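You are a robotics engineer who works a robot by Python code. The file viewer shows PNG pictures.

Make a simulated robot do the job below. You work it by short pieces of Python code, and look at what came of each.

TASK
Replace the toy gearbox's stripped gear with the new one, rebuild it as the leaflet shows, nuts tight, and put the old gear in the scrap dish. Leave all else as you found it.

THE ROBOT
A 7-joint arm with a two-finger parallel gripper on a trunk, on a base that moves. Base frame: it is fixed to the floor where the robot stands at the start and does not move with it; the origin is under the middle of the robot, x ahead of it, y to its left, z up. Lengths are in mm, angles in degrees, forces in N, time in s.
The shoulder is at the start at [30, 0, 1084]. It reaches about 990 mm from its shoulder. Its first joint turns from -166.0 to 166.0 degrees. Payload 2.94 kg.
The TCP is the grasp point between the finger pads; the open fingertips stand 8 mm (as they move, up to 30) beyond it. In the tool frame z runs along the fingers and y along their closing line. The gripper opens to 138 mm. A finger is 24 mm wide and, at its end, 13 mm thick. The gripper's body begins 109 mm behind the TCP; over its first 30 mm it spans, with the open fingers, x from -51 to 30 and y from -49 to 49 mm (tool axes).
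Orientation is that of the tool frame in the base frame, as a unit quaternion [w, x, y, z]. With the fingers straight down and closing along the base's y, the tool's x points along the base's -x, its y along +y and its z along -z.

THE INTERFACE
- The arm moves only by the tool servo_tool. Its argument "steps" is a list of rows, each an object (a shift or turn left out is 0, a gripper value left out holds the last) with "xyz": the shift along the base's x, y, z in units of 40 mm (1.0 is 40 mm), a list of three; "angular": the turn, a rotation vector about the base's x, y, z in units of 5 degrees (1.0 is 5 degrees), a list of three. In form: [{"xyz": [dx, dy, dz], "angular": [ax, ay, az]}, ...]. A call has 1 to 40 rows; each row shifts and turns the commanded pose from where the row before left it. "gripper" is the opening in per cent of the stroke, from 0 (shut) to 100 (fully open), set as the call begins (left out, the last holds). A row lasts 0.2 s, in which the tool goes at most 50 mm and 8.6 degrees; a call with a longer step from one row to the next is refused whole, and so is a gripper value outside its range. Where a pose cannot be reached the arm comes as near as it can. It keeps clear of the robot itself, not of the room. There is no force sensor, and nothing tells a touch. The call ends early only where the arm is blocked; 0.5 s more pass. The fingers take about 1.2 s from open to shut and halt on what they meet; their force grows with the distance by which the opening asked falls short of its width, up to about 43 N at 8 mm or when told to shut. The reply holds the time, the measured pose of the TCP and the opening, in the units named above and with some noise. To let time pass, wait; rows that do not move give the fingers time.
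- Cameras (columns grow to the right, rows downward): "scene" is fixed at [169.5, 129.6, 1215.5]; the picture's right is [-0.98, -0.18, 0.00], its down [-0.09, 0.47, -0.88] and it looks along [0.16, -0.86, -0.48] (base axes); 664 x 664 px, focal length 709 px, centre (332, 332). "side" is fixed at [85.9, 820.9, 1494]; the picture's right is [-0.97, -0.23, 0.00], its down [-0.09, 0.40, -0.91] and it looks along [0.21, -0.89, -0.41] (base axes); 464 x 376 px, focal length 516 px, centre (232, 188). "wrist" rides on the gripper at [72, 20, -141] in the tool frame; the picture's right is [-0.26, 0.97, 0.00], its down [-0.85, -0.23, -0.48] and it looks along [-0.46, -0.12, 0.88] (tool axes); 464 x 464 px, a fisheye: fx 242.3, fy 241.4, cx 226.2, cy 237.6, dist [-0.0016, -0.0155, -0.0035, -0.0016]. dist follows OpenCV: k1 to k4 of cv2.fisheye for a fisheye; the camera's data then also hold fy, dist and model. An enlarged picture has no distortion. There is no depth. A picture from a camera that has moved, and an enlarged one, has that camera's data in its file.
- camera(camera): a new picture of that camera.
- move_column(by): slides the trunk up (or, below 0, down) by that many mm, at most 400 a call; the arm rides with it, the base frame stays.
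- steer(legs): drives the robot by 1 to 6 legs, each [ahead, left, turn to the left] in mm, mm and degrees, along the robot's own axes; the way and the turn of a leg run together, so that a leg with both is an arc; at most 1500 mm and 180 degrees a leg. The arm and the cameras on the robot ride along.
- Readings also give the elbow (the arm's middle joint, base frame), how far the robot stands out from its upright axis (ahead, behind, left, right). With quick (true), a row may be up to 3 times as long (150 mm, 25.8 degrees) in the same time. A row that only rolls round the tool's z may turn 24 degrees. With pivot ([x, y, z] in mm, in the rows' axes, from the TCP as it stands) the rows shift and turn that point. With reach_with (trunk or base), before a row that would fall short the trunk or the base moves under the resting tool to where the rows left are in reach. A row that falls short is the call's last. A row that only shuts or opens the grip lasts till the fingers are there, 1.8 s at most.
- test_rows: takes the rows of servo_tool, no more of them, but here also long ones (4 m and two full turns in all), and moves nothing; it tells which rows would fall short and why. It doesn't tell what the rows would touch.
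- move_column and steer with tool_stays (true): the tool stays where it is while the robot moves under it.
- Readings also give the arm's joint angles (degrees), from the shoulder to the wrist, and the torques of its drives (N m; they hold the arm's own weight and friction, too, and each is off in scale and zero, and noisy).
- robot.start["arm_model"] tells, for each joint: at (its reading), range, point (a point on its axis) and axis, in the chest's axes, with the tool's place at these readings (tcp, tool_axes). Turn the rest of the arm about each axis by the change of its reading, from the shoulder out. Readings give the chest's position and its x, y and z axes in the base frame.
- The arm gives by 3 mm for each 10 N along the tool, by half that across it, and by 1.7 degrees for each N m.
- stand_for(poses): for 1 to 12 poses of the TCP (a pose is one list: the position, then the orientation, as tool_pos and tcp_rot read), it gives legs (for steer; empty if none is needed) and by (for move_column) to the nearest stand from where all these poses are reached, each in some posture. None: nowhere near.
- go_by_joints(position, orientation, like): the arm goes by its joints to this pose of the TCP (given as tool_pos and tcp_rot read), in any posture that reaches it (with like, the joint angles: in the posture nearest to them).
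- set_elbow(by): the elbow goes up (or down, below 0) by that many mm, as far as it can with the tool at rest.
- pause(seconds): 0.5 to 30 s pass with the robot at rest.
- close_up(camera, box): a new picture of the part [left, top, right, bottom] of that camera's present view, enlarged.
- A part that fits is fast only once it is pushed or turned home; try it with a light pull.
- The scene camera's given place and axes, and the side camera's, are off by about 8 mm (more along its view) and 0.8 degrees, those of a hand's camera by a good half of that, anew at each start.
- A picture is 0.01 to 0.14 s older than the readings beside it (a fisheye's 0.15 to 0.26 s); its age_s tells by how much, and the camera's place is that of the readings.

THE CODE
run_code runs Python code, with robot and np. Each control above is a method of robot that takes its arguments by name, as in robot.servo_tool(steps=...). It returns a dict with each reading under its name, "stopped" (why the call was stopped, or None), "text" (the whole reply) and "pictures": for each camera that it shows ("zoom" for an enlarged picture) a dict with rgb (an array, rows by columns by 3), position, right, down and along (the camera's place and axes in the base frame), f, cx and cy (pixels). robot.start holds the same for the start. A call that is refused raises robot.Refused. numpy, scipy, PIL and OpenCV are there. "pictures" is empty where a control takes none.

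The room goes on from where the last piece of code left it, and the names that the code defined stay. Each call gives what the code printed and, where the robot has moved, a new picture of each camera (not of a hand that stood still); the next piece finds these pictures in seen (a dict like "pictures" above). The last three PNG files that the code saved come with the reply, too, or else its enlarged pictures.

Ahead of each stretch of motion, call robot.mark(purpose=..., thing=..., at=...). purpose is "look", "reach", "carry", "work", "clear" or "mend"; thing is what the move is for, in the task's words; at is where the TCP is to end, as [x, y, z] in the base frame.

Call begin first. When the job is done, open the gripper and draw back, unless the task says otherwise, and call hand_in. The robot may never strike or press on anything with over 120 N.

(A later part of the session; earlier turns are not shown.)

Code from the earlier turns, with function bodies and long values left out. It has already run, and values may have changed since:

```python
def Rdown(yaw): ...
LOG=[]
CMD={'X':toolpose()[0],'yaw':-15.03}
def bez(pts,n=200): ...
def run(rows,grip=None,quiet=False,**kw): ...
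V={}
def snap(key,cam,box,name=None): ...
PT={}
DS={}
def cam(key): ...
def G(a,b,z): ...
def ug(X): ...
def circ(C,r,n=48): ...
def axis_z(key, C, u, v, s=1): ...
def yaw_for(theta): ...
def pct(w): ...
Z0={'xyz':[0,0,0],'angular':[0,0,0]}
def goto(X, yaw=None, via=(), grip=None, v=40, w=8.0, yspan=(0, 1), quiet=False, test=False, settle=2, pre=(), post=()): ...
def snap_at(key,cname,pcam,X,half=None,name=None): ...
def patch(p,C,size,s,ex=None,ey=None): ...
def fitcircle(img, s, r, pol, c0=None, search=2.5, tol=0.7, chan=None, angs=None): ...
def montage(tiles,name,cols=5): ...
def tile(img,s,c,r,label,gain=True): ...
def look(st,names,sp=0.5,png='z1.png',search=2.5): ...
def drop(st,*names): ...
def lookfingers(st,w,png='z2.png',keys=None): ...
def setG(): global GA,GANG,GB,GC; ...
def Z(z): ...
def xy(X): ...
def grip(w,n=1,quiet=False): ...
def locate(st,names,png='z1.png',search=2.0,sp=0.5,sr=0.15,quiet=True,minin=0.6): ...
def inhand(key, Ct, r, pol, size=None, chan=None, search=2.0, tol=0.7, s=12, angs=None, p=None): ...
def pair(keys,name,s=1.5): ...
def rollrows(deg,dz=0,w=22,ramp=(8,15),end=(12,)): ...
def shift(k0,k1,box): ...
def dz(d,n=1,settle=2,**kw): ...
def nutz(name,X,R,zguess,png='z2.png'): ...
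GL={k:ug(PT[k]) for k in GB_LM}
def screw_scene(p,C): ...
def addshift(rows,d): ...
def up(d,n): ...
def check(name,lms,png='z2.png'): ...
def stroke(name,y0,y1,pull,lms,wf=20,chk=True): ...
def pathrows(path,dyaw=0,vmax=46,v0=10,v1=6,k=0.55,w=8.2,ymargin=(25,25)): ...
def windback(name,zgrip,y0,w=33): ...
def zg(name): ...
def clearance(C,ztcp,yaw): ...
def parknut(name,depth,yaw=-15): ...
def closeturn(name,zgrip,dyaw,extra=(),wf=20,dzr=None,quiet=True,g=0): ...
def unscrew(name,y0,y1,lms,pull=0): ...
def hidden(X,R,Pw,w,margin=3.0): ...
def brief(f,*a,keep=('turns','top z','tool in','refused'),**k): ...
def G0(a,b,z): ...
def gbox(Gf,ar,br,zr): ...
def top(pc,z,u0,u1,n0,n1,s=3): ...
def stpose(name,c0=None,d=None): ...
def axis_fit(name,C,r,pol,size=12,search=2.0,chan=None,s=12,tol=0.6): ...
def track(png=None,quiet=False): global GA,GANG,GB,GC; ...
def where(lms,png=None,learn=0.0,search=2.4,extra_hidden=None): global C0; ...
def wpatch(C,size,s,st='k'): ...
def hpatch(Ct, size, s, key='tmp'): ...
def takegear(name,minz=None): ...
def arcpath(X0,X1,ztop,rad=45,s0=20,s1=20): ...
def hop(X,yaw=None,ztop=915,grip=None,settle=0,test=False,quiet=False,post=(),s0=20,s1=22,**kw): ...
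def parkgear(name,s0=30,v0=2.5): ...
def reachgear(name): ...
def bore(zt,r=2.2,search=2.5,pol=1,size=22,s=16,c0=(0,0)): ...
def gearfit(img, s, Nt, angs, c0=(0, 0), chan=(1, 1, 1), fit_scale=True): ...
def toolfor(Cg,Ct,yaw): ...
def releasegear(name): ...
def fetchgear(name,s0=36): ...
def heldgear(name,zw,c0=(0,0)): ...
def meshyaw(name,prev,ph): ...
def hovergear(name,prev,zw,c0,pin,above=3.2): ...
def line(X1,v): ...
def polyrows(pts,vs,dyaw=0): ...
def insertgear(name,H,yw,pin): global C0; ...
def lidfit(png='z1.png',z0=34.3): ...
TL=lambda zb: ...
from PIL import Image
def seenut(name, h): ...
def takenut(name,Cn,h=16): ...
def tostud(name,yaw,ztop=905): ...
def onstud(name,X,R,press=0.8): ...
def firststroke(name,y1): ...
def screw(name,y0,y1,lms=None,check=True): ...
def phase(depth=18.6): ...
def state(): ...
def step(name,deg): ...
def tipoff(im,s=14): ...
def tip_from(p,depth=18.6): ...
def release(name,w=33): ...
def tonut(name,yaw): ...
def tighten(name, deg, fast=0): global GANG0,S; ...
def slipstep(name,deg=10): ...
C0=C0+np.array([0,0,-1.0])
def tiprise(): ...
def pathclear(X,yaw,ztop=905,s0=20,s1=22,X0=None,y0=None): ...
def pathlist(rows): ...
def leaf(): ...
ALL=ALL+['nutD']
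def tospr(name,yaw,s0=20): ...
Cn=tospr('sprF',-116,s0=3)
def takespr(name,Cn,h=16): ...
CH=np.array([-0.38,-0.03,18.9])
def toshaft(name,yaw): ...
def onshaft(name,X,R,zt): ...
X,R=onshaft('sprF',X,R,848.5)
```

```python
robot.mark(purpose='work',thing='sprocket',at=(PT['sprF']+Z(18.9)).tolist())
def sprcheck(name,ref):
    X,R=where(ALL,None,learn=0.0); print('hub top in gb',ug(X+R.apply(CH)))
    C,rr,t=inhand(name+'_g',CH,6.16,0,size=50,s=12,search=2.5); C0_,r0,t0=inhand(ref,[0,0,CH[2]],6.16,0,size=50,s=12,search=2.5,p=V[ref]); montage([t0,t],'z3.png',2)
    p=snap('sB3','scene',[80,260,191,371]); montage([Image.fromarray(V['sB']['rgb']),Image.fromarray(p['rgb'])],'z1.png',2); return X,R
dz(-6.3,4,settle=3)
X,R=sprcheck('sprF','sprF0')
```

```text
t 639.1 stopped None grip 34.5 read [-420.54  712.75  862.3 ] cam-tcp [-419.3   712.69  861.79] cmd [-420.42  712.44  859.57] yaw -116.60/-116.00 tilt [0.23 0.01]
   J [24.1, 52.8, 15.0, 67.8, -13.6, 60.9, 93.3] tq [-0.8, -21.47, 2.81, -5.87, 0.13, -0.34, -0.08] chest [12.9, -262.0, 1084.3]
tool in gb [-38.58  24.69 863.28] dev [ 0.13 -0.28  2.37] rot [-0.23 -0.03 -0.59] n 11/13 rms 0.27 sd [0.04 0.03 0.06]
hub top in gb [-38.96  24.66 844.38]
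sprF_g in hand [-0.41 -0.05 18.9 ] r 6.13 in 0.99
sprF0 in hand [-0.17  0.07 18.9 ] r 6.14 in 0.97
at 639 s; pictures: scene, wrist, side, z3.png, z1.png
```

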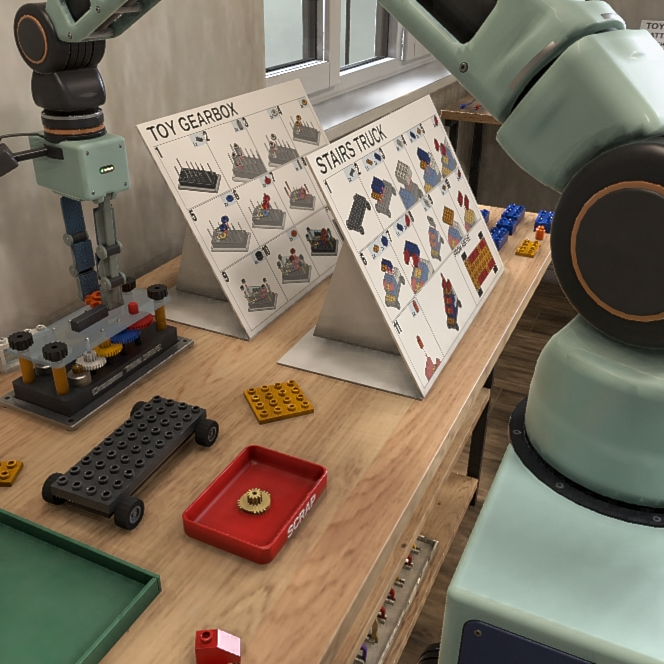

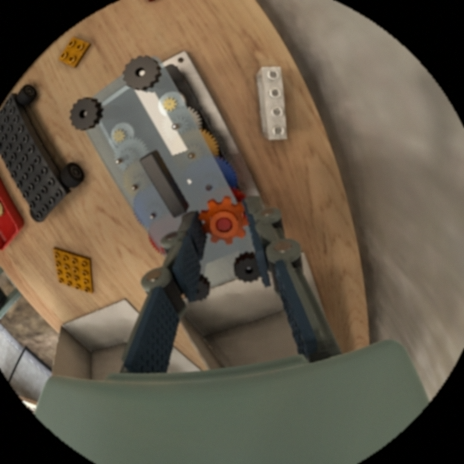

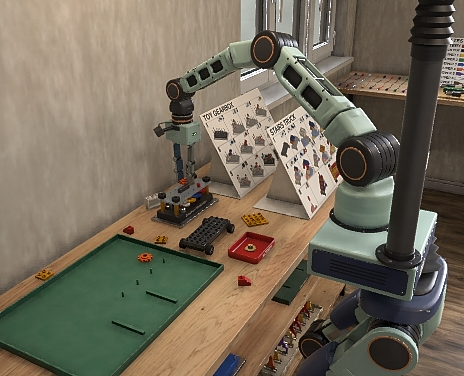

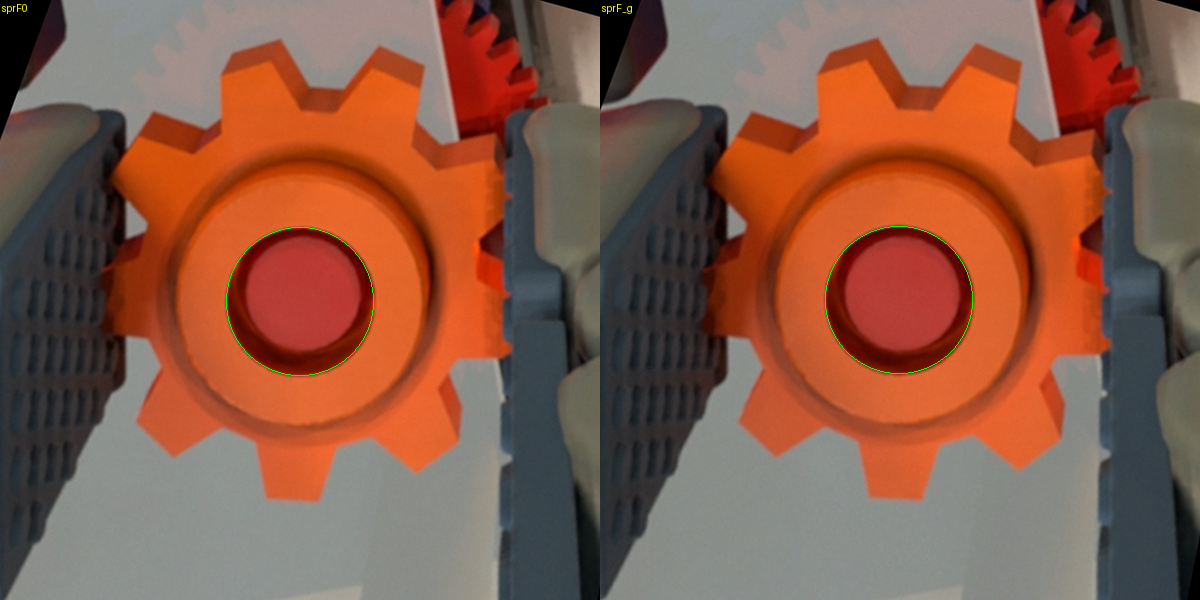

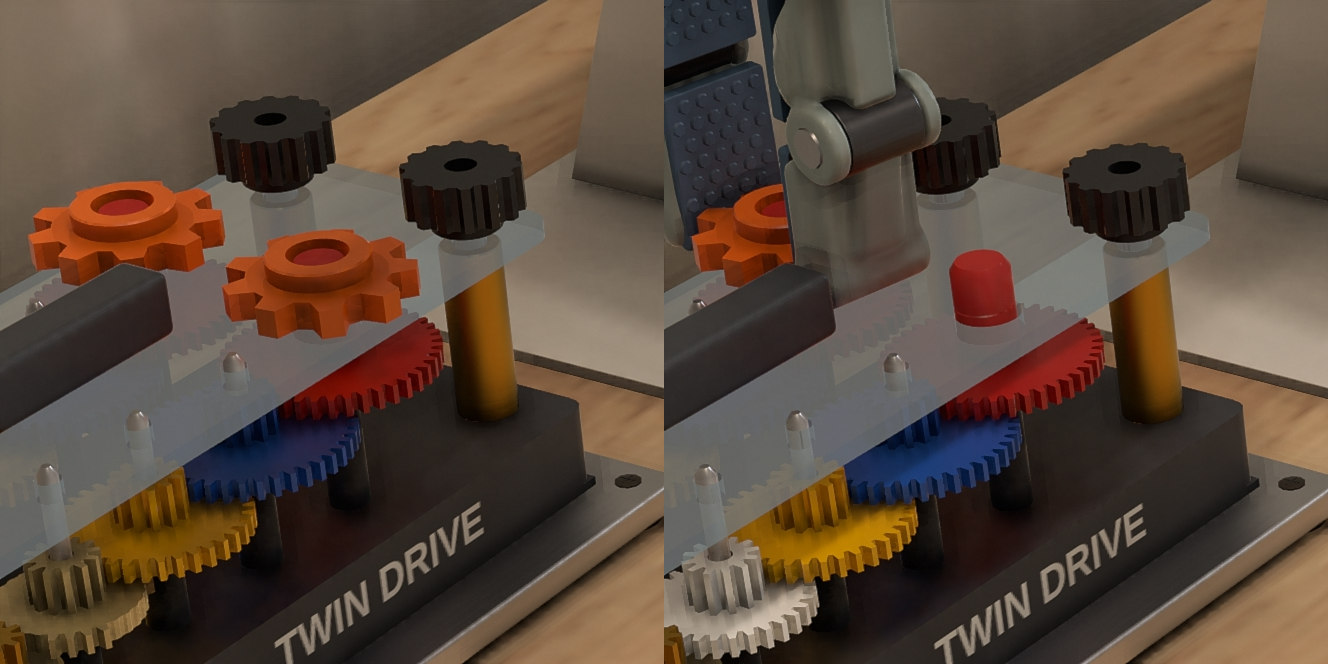

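```python
dz(-2.0,1,settle=2); X,R=where(ALL,None,learn=0.0); print('hub top in gb',ug(X+R.apply(CH)))
dz(2.0+2.2+1.0,2,settle=3)
X,R=sprcheck('sprF','sprF0')
```

```text
t 639.8 stopped None grip 34.5 read [-420.54  712.75  862.3 ] cam-tcp [-419.31  712.71  861.76] cmd [-420.42  712.44  857.57] yaw -116.59/-116.00 tilt [0.27 0.01]
   J [24.1, 52.8, 15.0, 67.8, -13.6, 60.8, 93.3] tq [-0.9, -20.3, 2.66, -5.15, 0.12, -0.33, -0.01] chest [12.8, -261.9, 1084.3]
tool in gb [-38.63  24.74 863.36] dev [ 0.08 -0.22  4.45] rot [-0.27 -0.03 -0.57] n 11/13 rms 0.27 sd [0.04 0.03 0.06]
hub top in gb [-39.    24.73 844.46]
t 640.9 stopped None grip 34.5 read [-421.17  713.12  864.  ] cam-tcp [-420.09  713.1   864.32] cmd [-420.42  712.44  862.77] yaw -116.48/-116.00 tilt [0.18 0.03]
   J [24.1, 52.7, 15.0, 67.9, -13.5, 61.0, 93.2] tq [-1.12, -23.43, 3.3, -7.32, 0.13, -0.13, -0.06] chest [13.2, -262.2, 1084.2]
tool in gb [-38.63  24.66 864.35] dev [ 0.08 -0.3   0.24] rot [-0.23 -0.04 -0.54] n 11/13 rms 0.23 sd [0.04 0.03 0.06]
hub top in gb [-39.01  24.64 845.45]
sprF_g in hand [-0.42 -0.05 18.9 ] r 6.13 in 0.97
sprF0 in hand [-0.17  0.07 18.9 ] r 6.14 in 0.97
at 641 s; pictures: scene, wrist, side, z3.png, z1.png
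```

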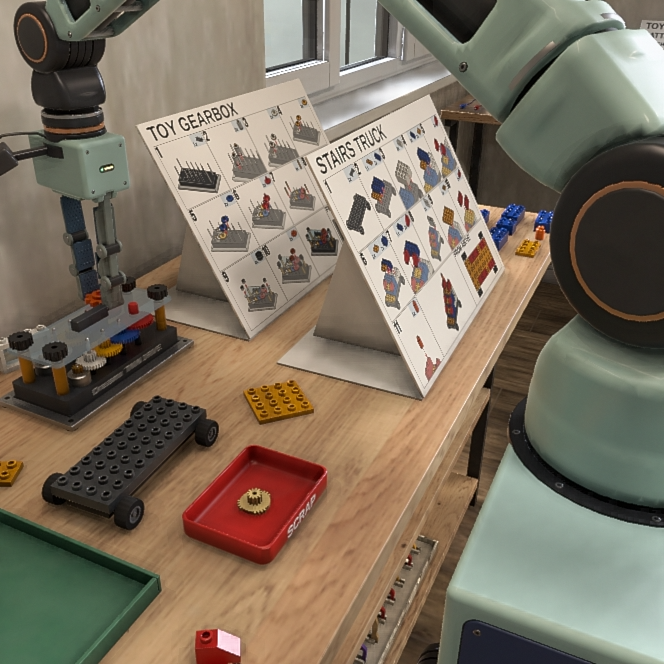

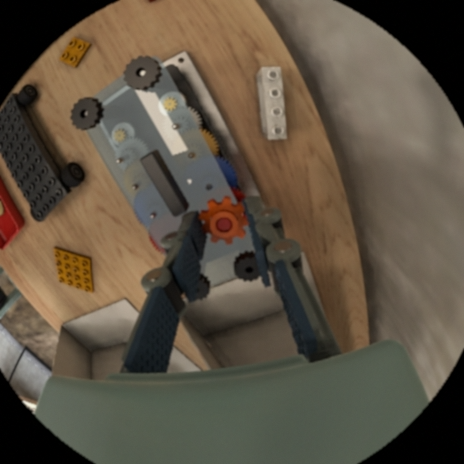

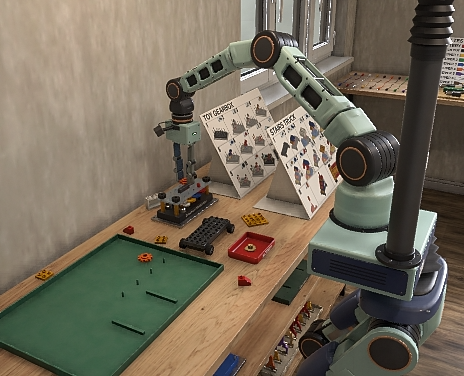

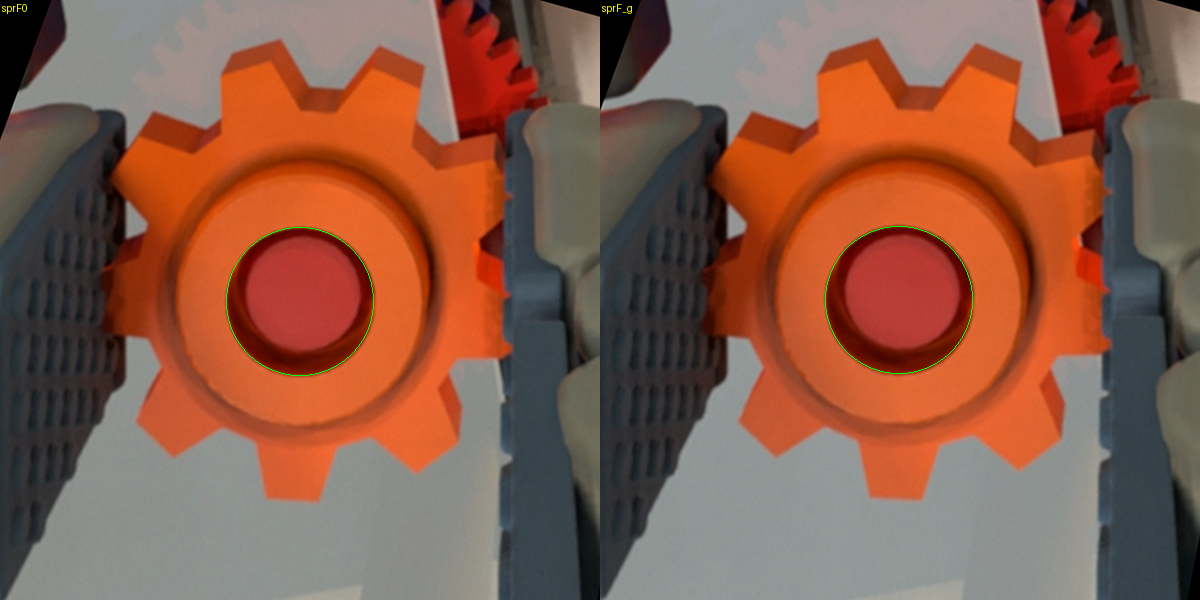

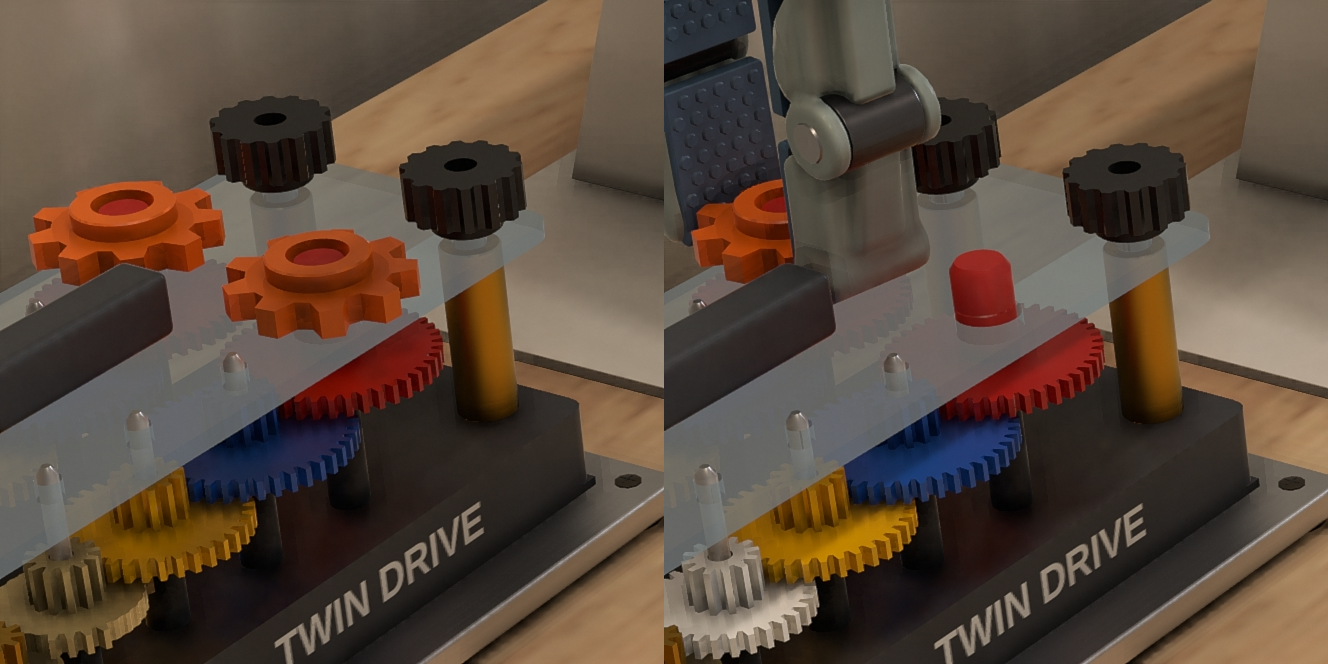

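```python
dz(-3.5,1,settle=1,quiet=True)
robot.mark(purpose='clear',thing='sprocket',at=(CMD['X']+C0+Z(22)).tolist())
run(up(2.3,1)+[Z0],grip=pct(47),quiet=True)
Cn=tospr('sprN',-156)
p=snap('sB3','scene',[80,260,191,371]); montage([Image.fromarray(V['sB']['rgb']),Image.fromarray(p['rgb'])],'z1.png',2)
for nm,b in dict(sprF=[75,180,175,235],nutD=[247,106,293,132],pinBN=[218,345,250,385]).items(): print(nm,shift('sB','sB3',b))
```

```text
t 645.3 stopped None grip 47.1 read [-87.57 623.61 809.  ] cam-tcp [-86.54 624.08 810.44] cmd [-88.31 623.82 808.21] yaw -156.35/-156.00 tilt [0.11 0.15]
   J [-16.3, 44.5, 1.6, 93.1, -1.7, 42.4, 160.0] tq [-0.55, -20.93, 1.18, -5.47, 0.03, -0.25, -0.12] chest [13.2, -262.2, 1084.7]
sprN_p in hand [ 0.55 -0.3  34.8 ] r 10.13 in 0.96
sprN_p in hand [ 0.64 -0.32 34.8 ] r 6.12 in 1.00
sprF [-1.16  0.18  0.98]
nutD [1.09 1.83 0.99]
pinBN [-3.12  0.96  0.88]
at 645 s; pictures: scene, wrist, side, z2.png, z1.png
```

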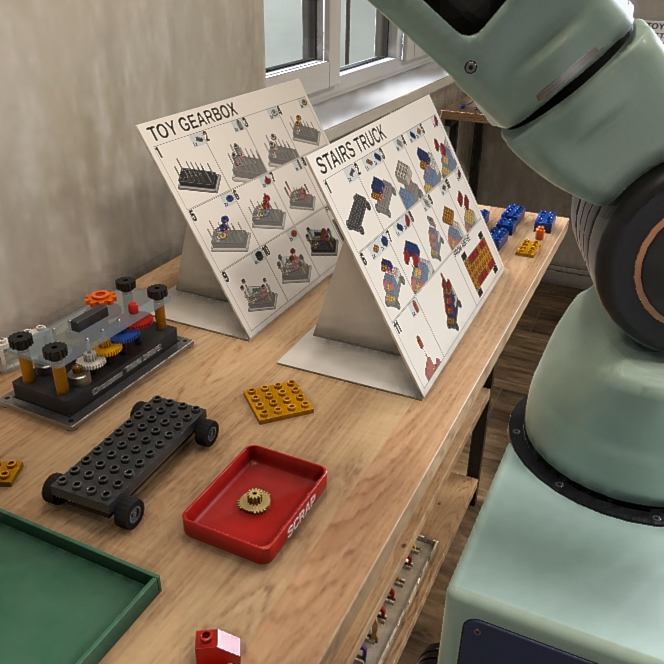

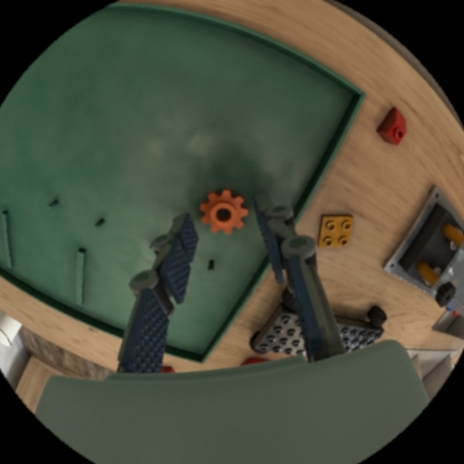

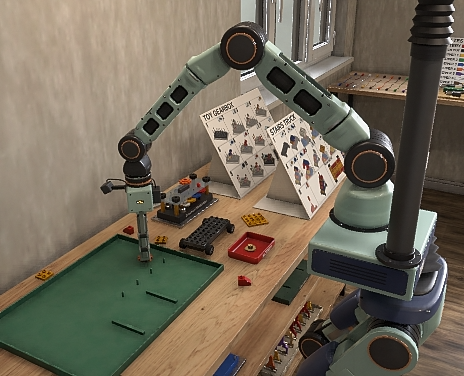

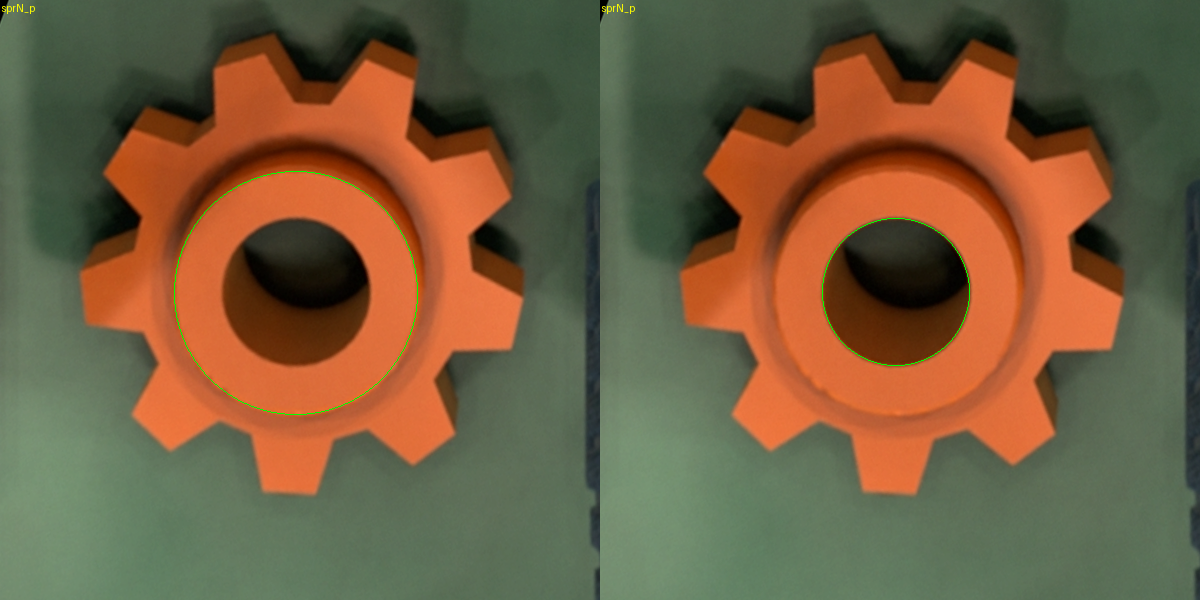

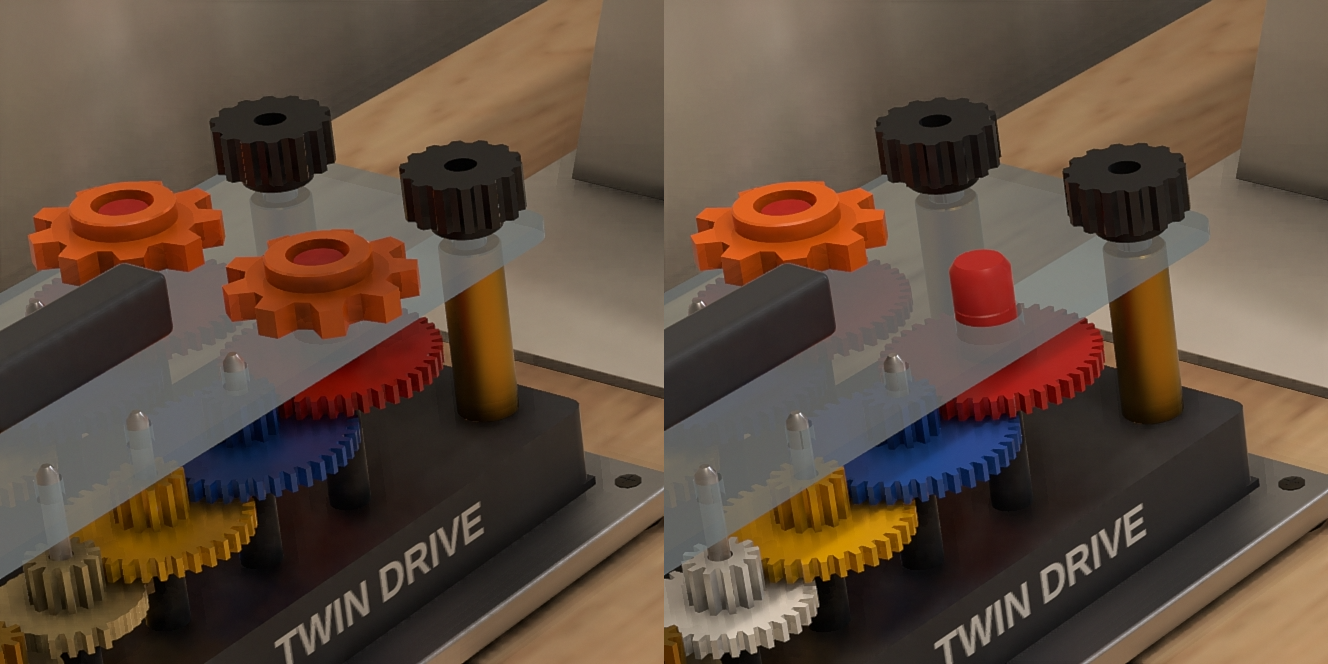

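```python
CH=takespr('sprN',Cn+[-0.15,0,0],h=16.4); assert 33.5<LOG[-1][8]<35.5
CH,rr,t=inhand('sprN_g',[0,0,18.8],6.16,0,size=50,s=12,search=2.5)
X,R=toshaft('sprN',-156)
C,rr,t=inhand('sprN_g',CH,6.16,0,size=50,s=12,search=2.5); print('bore top in gb',ug(X+R.apply(C)))
```

```text
t 647.3 stopped None grip 34.7 read [-88.31 624.33 794.4 ] cam-tcp [-88.4  624.96 794.49] cmd [-87.82 623.94 791.81] yaw -156.33/-156.00 tilt [ 0.09 -0.01]
   J [-17.7, 46.1, -0.4, 93.1, 0.4, 40.8, 158.4] tq [-0.89, -20.47, 0.92, -5.68, 0.08, -0.17, 0.02] chest [12.8, -262.4, 1083.8]
sprN_g in hand [ 0.54 -0.04 18.8 ] r 10.14 in 0.79
sprN_g in hand [ 0.62 -0.05 18.8 ] r 6.14 in 1.00
13 rows, min clearances [121.43  56.64 108.33] at rows [12 12 12]
t 650.6 stopped None grip 34.7 read [-420.66  663.07  877.7 ] cam-tcp [-421.39  664.1   876.37] cmd [-420.34  662.02  875.16] yaw -156.30/-156.00 tilt [0.18 0.04]
   J [14.2, 43.4, -4.7, 81.9, 4.0, 54.8, 121.4] tq [-0.64, -21.55, 0.23, -7.42, 0.09, -0.1, -0.01] chest [12.8, -262.4, 1085.4]
gearbox shift u,n [0.39 0.38] turn -0.54
tool in gb [-39.92 -25.58 876.54] dev [-0.43 -0.13  0.04] rot [ 0.05  0.11 -0.35] n 13/14 rms 0.28 sd [0.04 0.03 0.06]
C0 [ 0.95 -0.49  1.38]
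sprN_g in hand [ 0.57 -0.16 18.8 ] r 10.21 in 0.58
hub top in gb [-39.4  -25.26 857.74] shaft [-39.07 -25.01 844.39]
sprN_g in hand [ 0.62 -0.05 18.8 ] r 6.18 in 0.75
bore top in gb [-39.45 -25.16 857.74]
at 651 s; pictures: scene, wrist, side, z2.png, z3.png, z1.png
```

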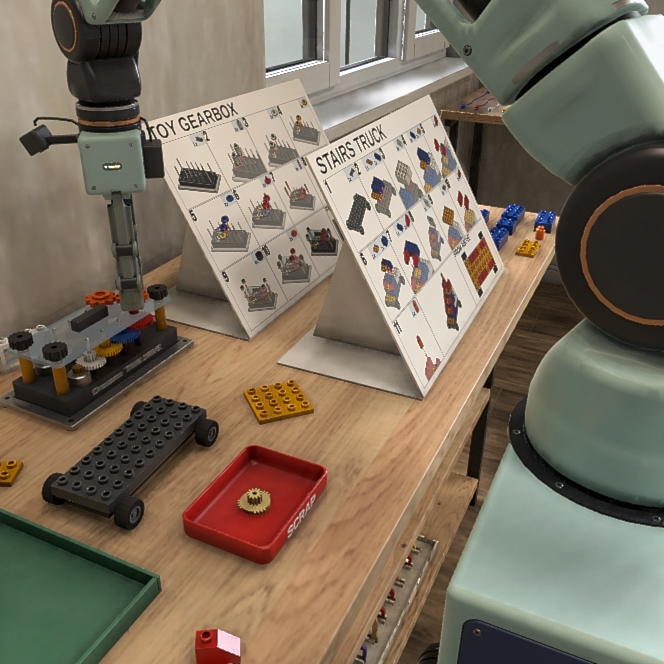

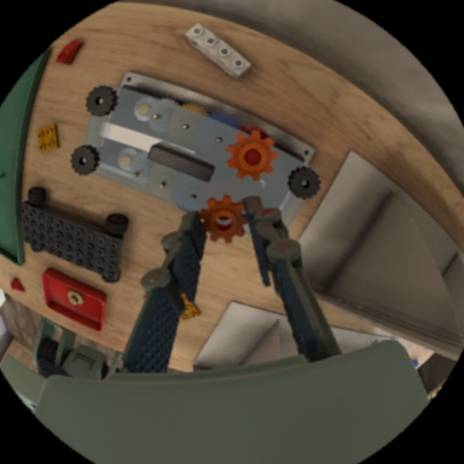

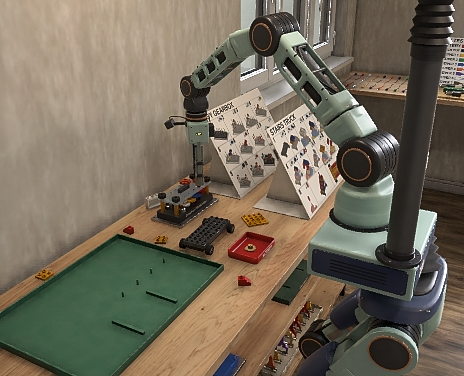

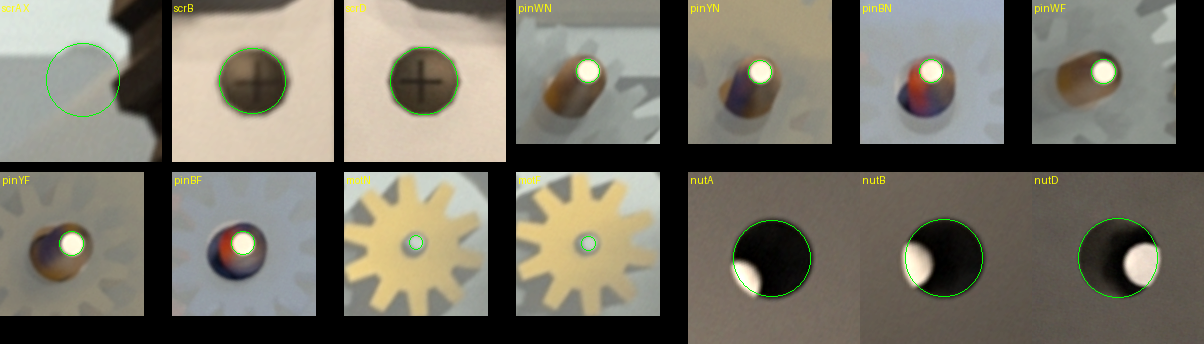

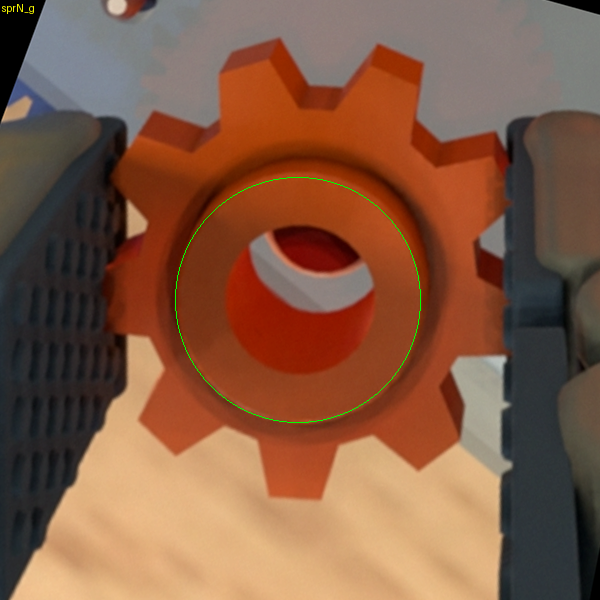

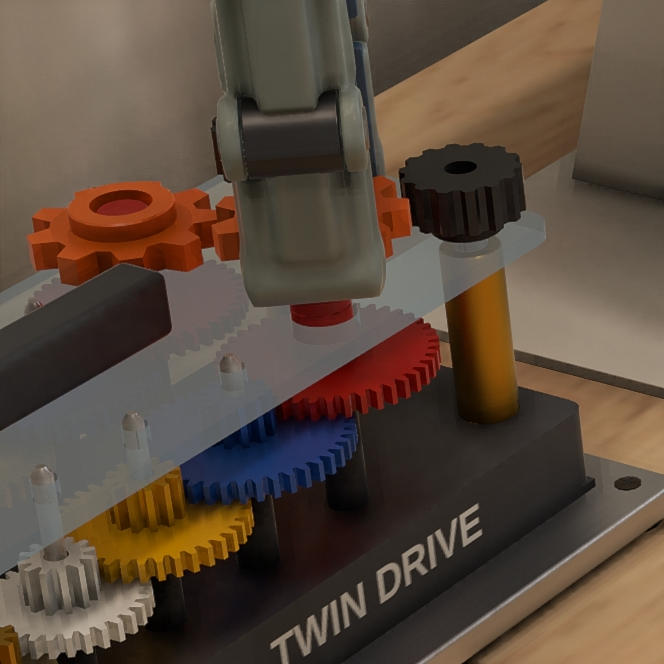

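```python
X,R=onshaft('sprN',X,R,848.5)
assert DS['k'][2]<1.2
robot.mark(purpose='work',thing='sprocket',at=(PT['sprN']+Z(18.8)).tolist())
h=(X+R.apply(CH))[2]-844.4+4.0
dz(-h,5,settle=3)
X,R=sprcheck('sprN','sprN0')
```

```text
t 652.5 stopped None grip 34.7 read [-420.99  662.64  868.7 ] cam-tcp [-418.75  664.07  869.05] cmd [-419.96  662.17  865.92] yaw -156.35/-156.00 tilt [ 0.12 -0.01]
   J [14.1, 44.1, -4.7, 82.2, 4.1, 53.9, 121.4] tq [-0.78, -22.0, 0.82, -6.52, 0.03, -0.12, -0.07] chest [12.8, -262.4, 1085.4]
tool in gb [-39.04 -25.28 868.27] dev [0.42 0.13 0.98] rot [ 0.03  0.09 -0.34] n 13/14 rms 0.30 sd [0.03 0.03 0.05]
hub top in gb [-38.58 -24.85 849.48]
sprN_g in hand [ 0.61 -0.04 18.8 ] r 6.17 in 0.96
t 654.2 stopped None grip 34.7 read [-419.83  662.33  862.4 ] cam-tcp [-420.47  664.2   863.23] cmd [-419.96  662.17  856.84] yaw -156.36/-156.00 tilt [0.28 0.11]
   J [14.2, 44.7, -4.7, 82.2, 4.2, 53.3, 121.2] tq [-0.67, -17.24, 0.61, -4.46, 0.15, -0.35, -0.05] chest [13.3, -262.3, 1084.5]
tool in gb [-39.41 -25.41 863.16] dev [0.05 0.   4.95] rot [-0.02  0.09 -0.36] n 13/14 rms 0.31 sd [0.03 0.03 0.05]
hub top in gb [-38.95 -24.96 844.37]
sprN_g in hand [ 0.63 -0.04 18.8 ] r 6.15 in 0.92
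sprN0 in hand [ 0.11 -0.05 18.8 ] r 6.17 in 0.92
at 654 s; pictures: scene, wrist, side, z3.png, z1.png
```

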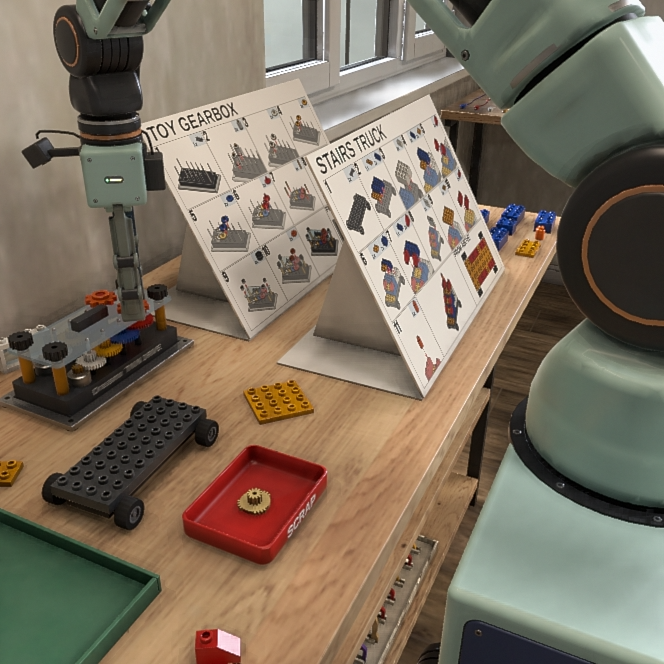

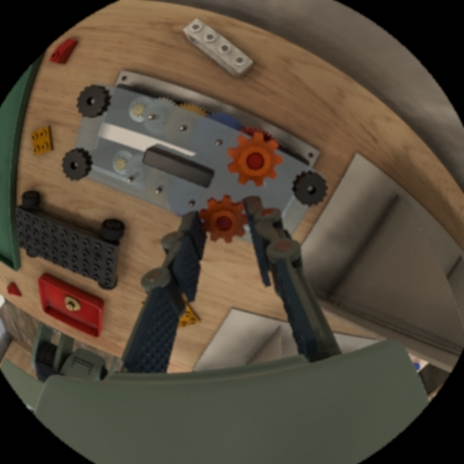

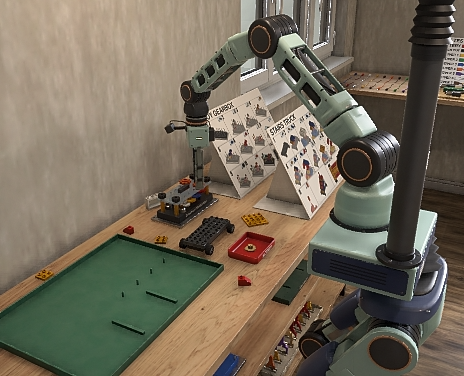

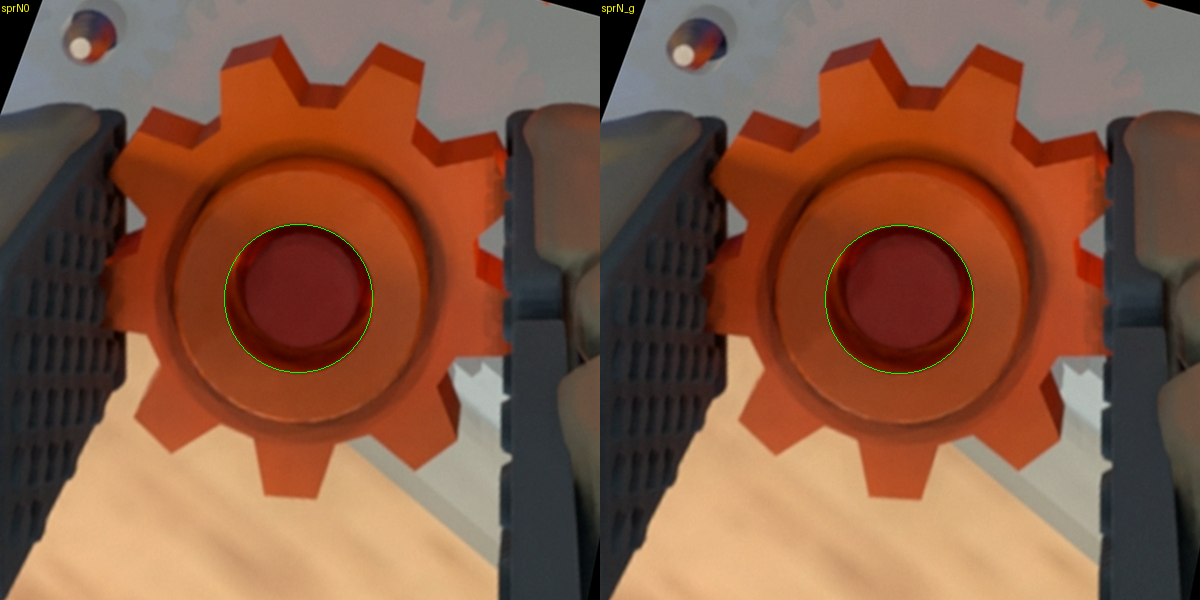

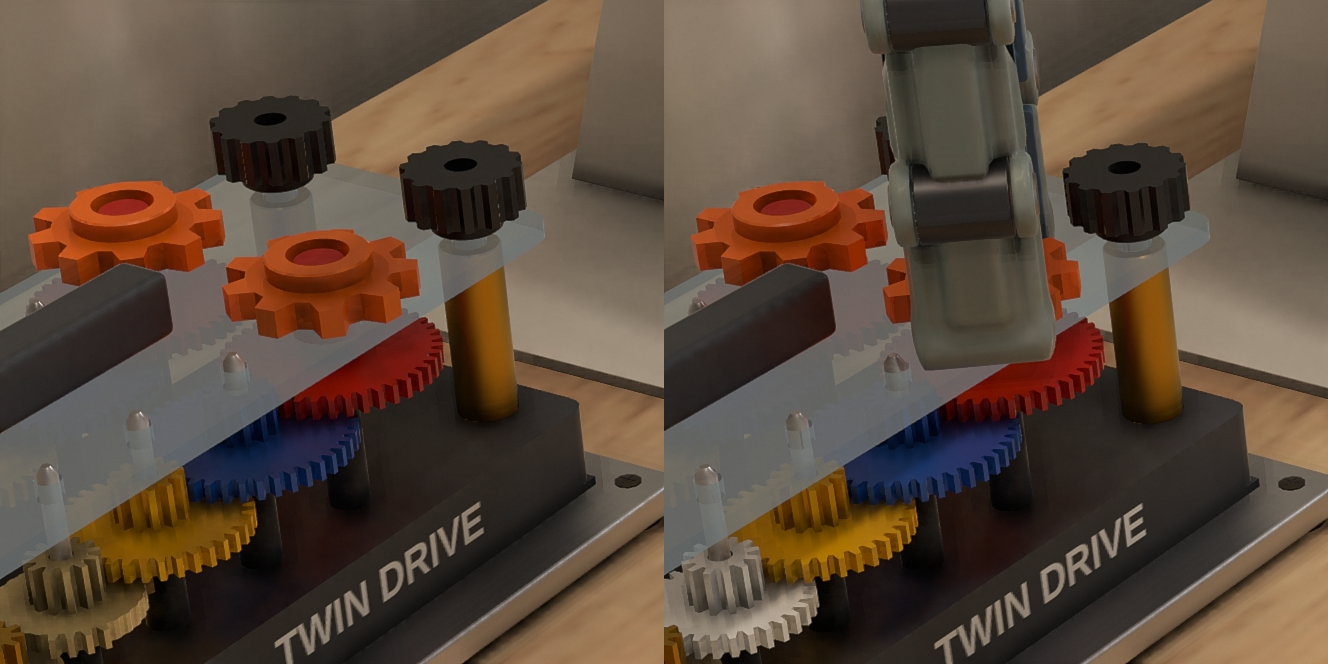

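```python
Xe=G(70,-90,985)
robot.mark(purpose='clear',thing='sprocket',at=Xe.tolist())
dz(4.3,1,settle=1,quiet=True)
run([Z0]+up(8,1)+up(16,1),grip=pct(47),quiet=True)
X0=CMD['X']+C0
rows=pathrows(bez([X0,X0+Z(60),Xe],40),30,v0=16)+[Z0]*2
t=robot.test_rows(steps=rows)['text']; print(len(rows),t); assert t.startswith('every')
run(rows,grip=70); track(); leaf()
pa=snap('sA2','scene',[0,310,111,421]); pb=snap('sB3','scene',[80,260,191,371])
montage([Image.fromarray(V['sA']['rgb']),Image.fromarray(pa['rgb'])],'z1.png',2); montage([Image.fromarray(V['sB']['rgb']),Image.fromarray(pb['rgb'])],'z2.png',2)
pz=snap('fin','scene',[0,250,200,450]); montage([Image.fromarray(V['z2']['rgb']),Image.fromarray(pz['rgb'])],'z3.png',2)
```

```text
10 every row is in reach
t 658.2 stopped None grip 96.4 read [-309.06  599.47  985.9 ] cam-tcp [-308.25  599.02  986.71] cmd [-309.4   599.5   983.62] yaw -126.30/-126.00 tilt [0.24 0.06]
   J [8.0, 22.8, 1.2, 97.1, -0.5, 60.0, 104.8] tq [-0.41, -16.53, 1.23, -7.37, 0.14, -0.08, -0.07] chest [13.0, -261.8, 1083.5]
gearbox shift u,n [0.4  0.38] turn -0.54
leaflet [0.01 0.   1.  ]
at 658 s; pictures: scene, wrist, side, z1.png, z2.png, z3.png
```

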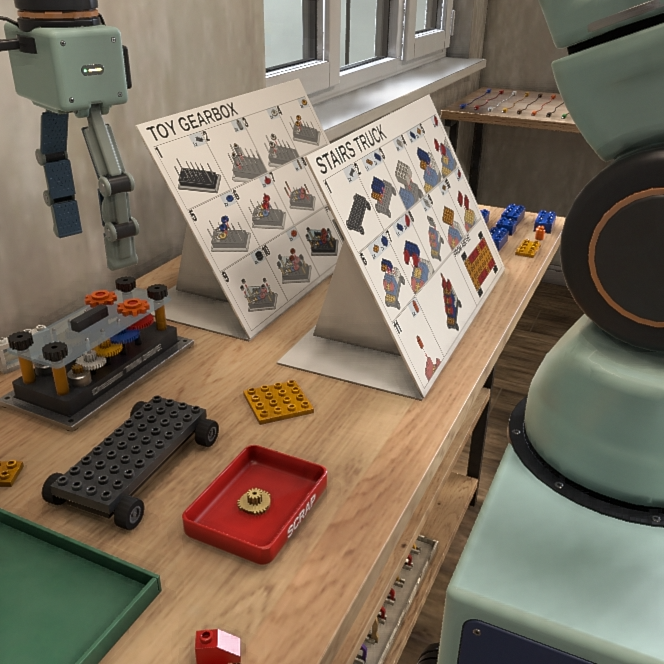

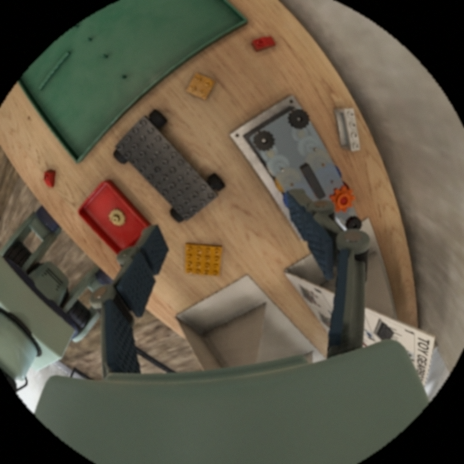

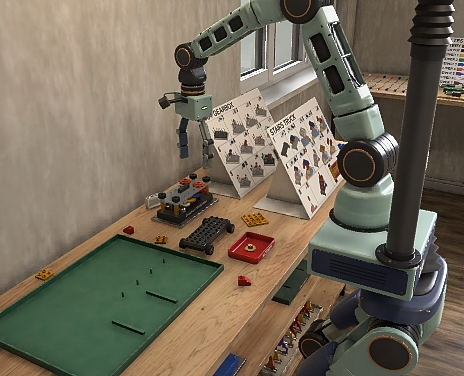

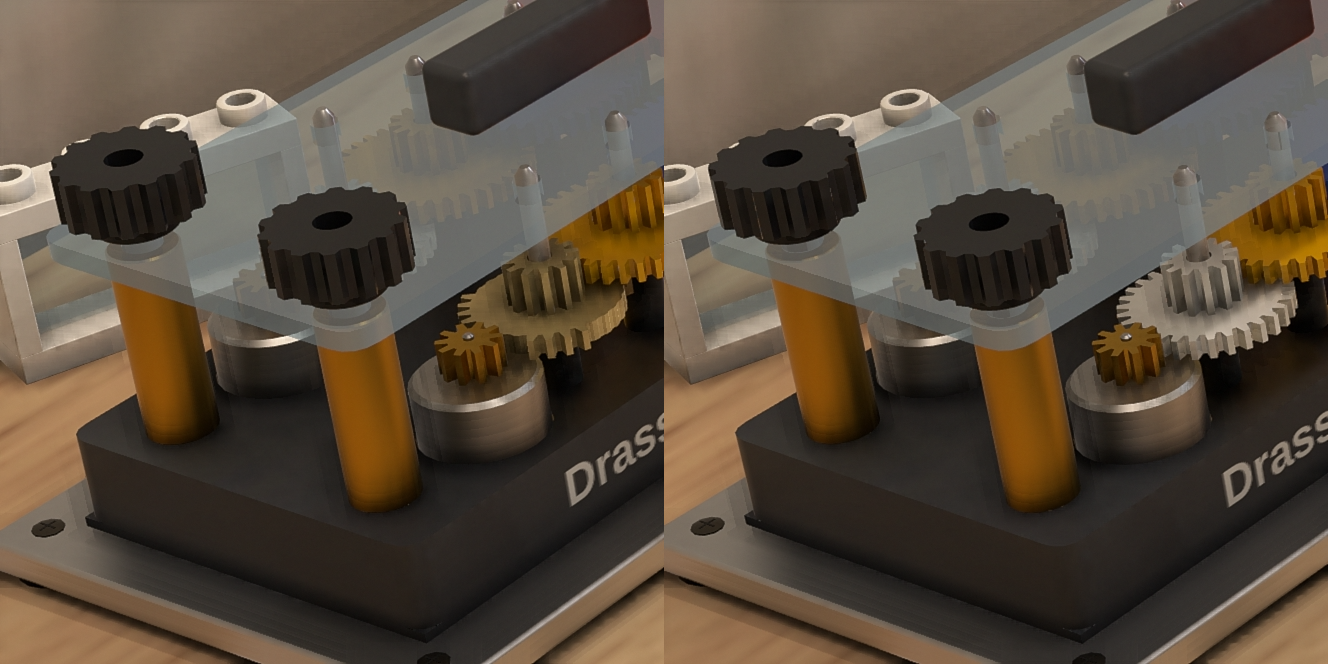

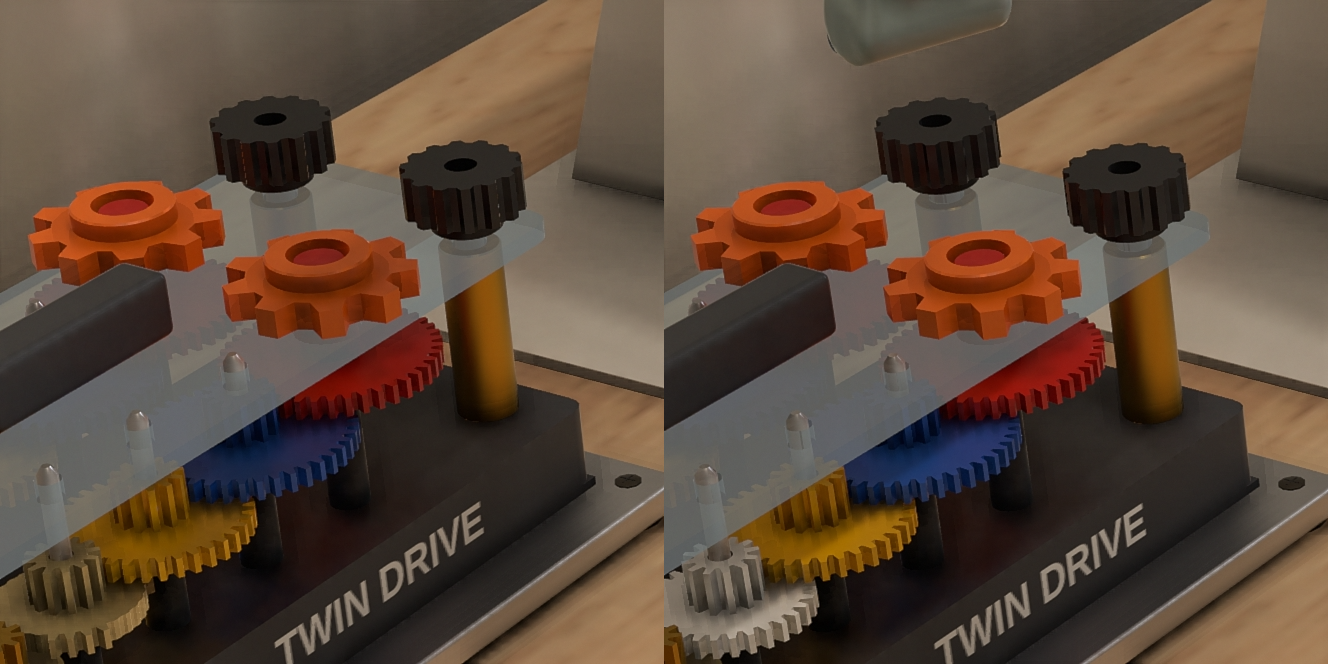

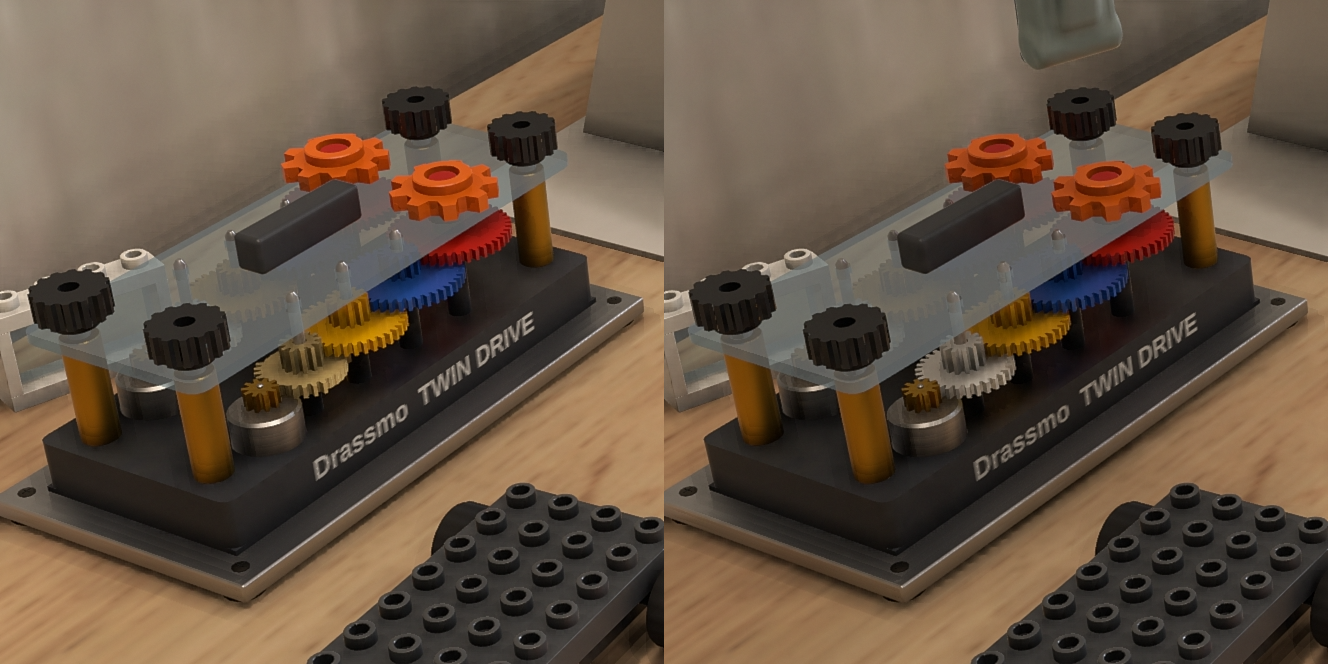

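```python
def dheight(k0,k1,box,refs):
    # height change of a part: its image shift minus the gearbox's own shift (fitted from fixed features)
    return shift(k0,k1,box)
refsA={'pinWN':[512,160,545,200],'pinWF':[310,103,345,140],'pinYN':[600,106,632,145],'scrB':[32,512,68,542],'motN':[452,322,486,352],'spA':[345,480,425,520],'spB':[135,410,220,450]}
refsB={'pinBN':[218,345,250,385],'pinYN':[122,404,155,440],'scrC':[608,468,642,495],'spC':[450,390,525,430]}
for k0,k1,D in (('sA','sA2',dict(refsA,nutA=[310,205,360,235],nutB=[98,143,148,173])),('sB','sB3',dict(refsB,nutC=[438,152,484,178],nutD=[247,106,293,132],sprF=[85,183,165,225],sprN=[280,232,360,275]))):
    for n,b in D.items(): print(k0,n,shift(k0,k1,b))
r=robot.camera(camera='scene'); A_=V['sc2']['rgb'] if 'sc2' in V else None
montage([Image.fromarray(A_),Image.fromarray(r['pictures']['scene']['rgb'])],'z1.png',2)
p1=snap('dish','scene',[180,430,330,580]); p2=snap('lf','scene',[215,205,345,335]); montage([Image.fromarray(p1['rgb']),Image.fromarray(p2['rgb'])],'z2.png',2)
montage([Image.fromarray(V['w3leaf']['rgb']).resize((700,700)),Image.fromarray(V['w2leaf']['rgb']).resize((700,700))],'z3.png',2)
```

```text
sA pinWN [-5.25  0.78  0.84]
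sA pinWF [-3.83 -1.04  0.72]
sA pinYN [-4.09  0.77  0.89]
sA scrB [-4.61 -1.81  0.99]
sA motN [-6.11  0.82  0.82]
sA spA [-6.77 -1.21  0.99]
sA spB [-4.1  -1.11  1.  ]
sA nutA [-7.08  1.31  0.98]
sA nutB [-4.75  0.31  0.98]
sB pinBN [-2.97  1.02  0.87]
sB pinYN [-4.07  0.86  0.85]
sB scrC [-0.27  2.18  0.98]
sB spC [0.38 0.16 0.98]
sB nutC [-0.14  2.67  0.98]
sB nutD [1.04 1.83 0.99]
sB sprF [-1.2   0.12  0.98]
sB sprN [-3.01  0.72  0.96]
at 658 s; pictures: z1.png, z2.png, z3.png
```

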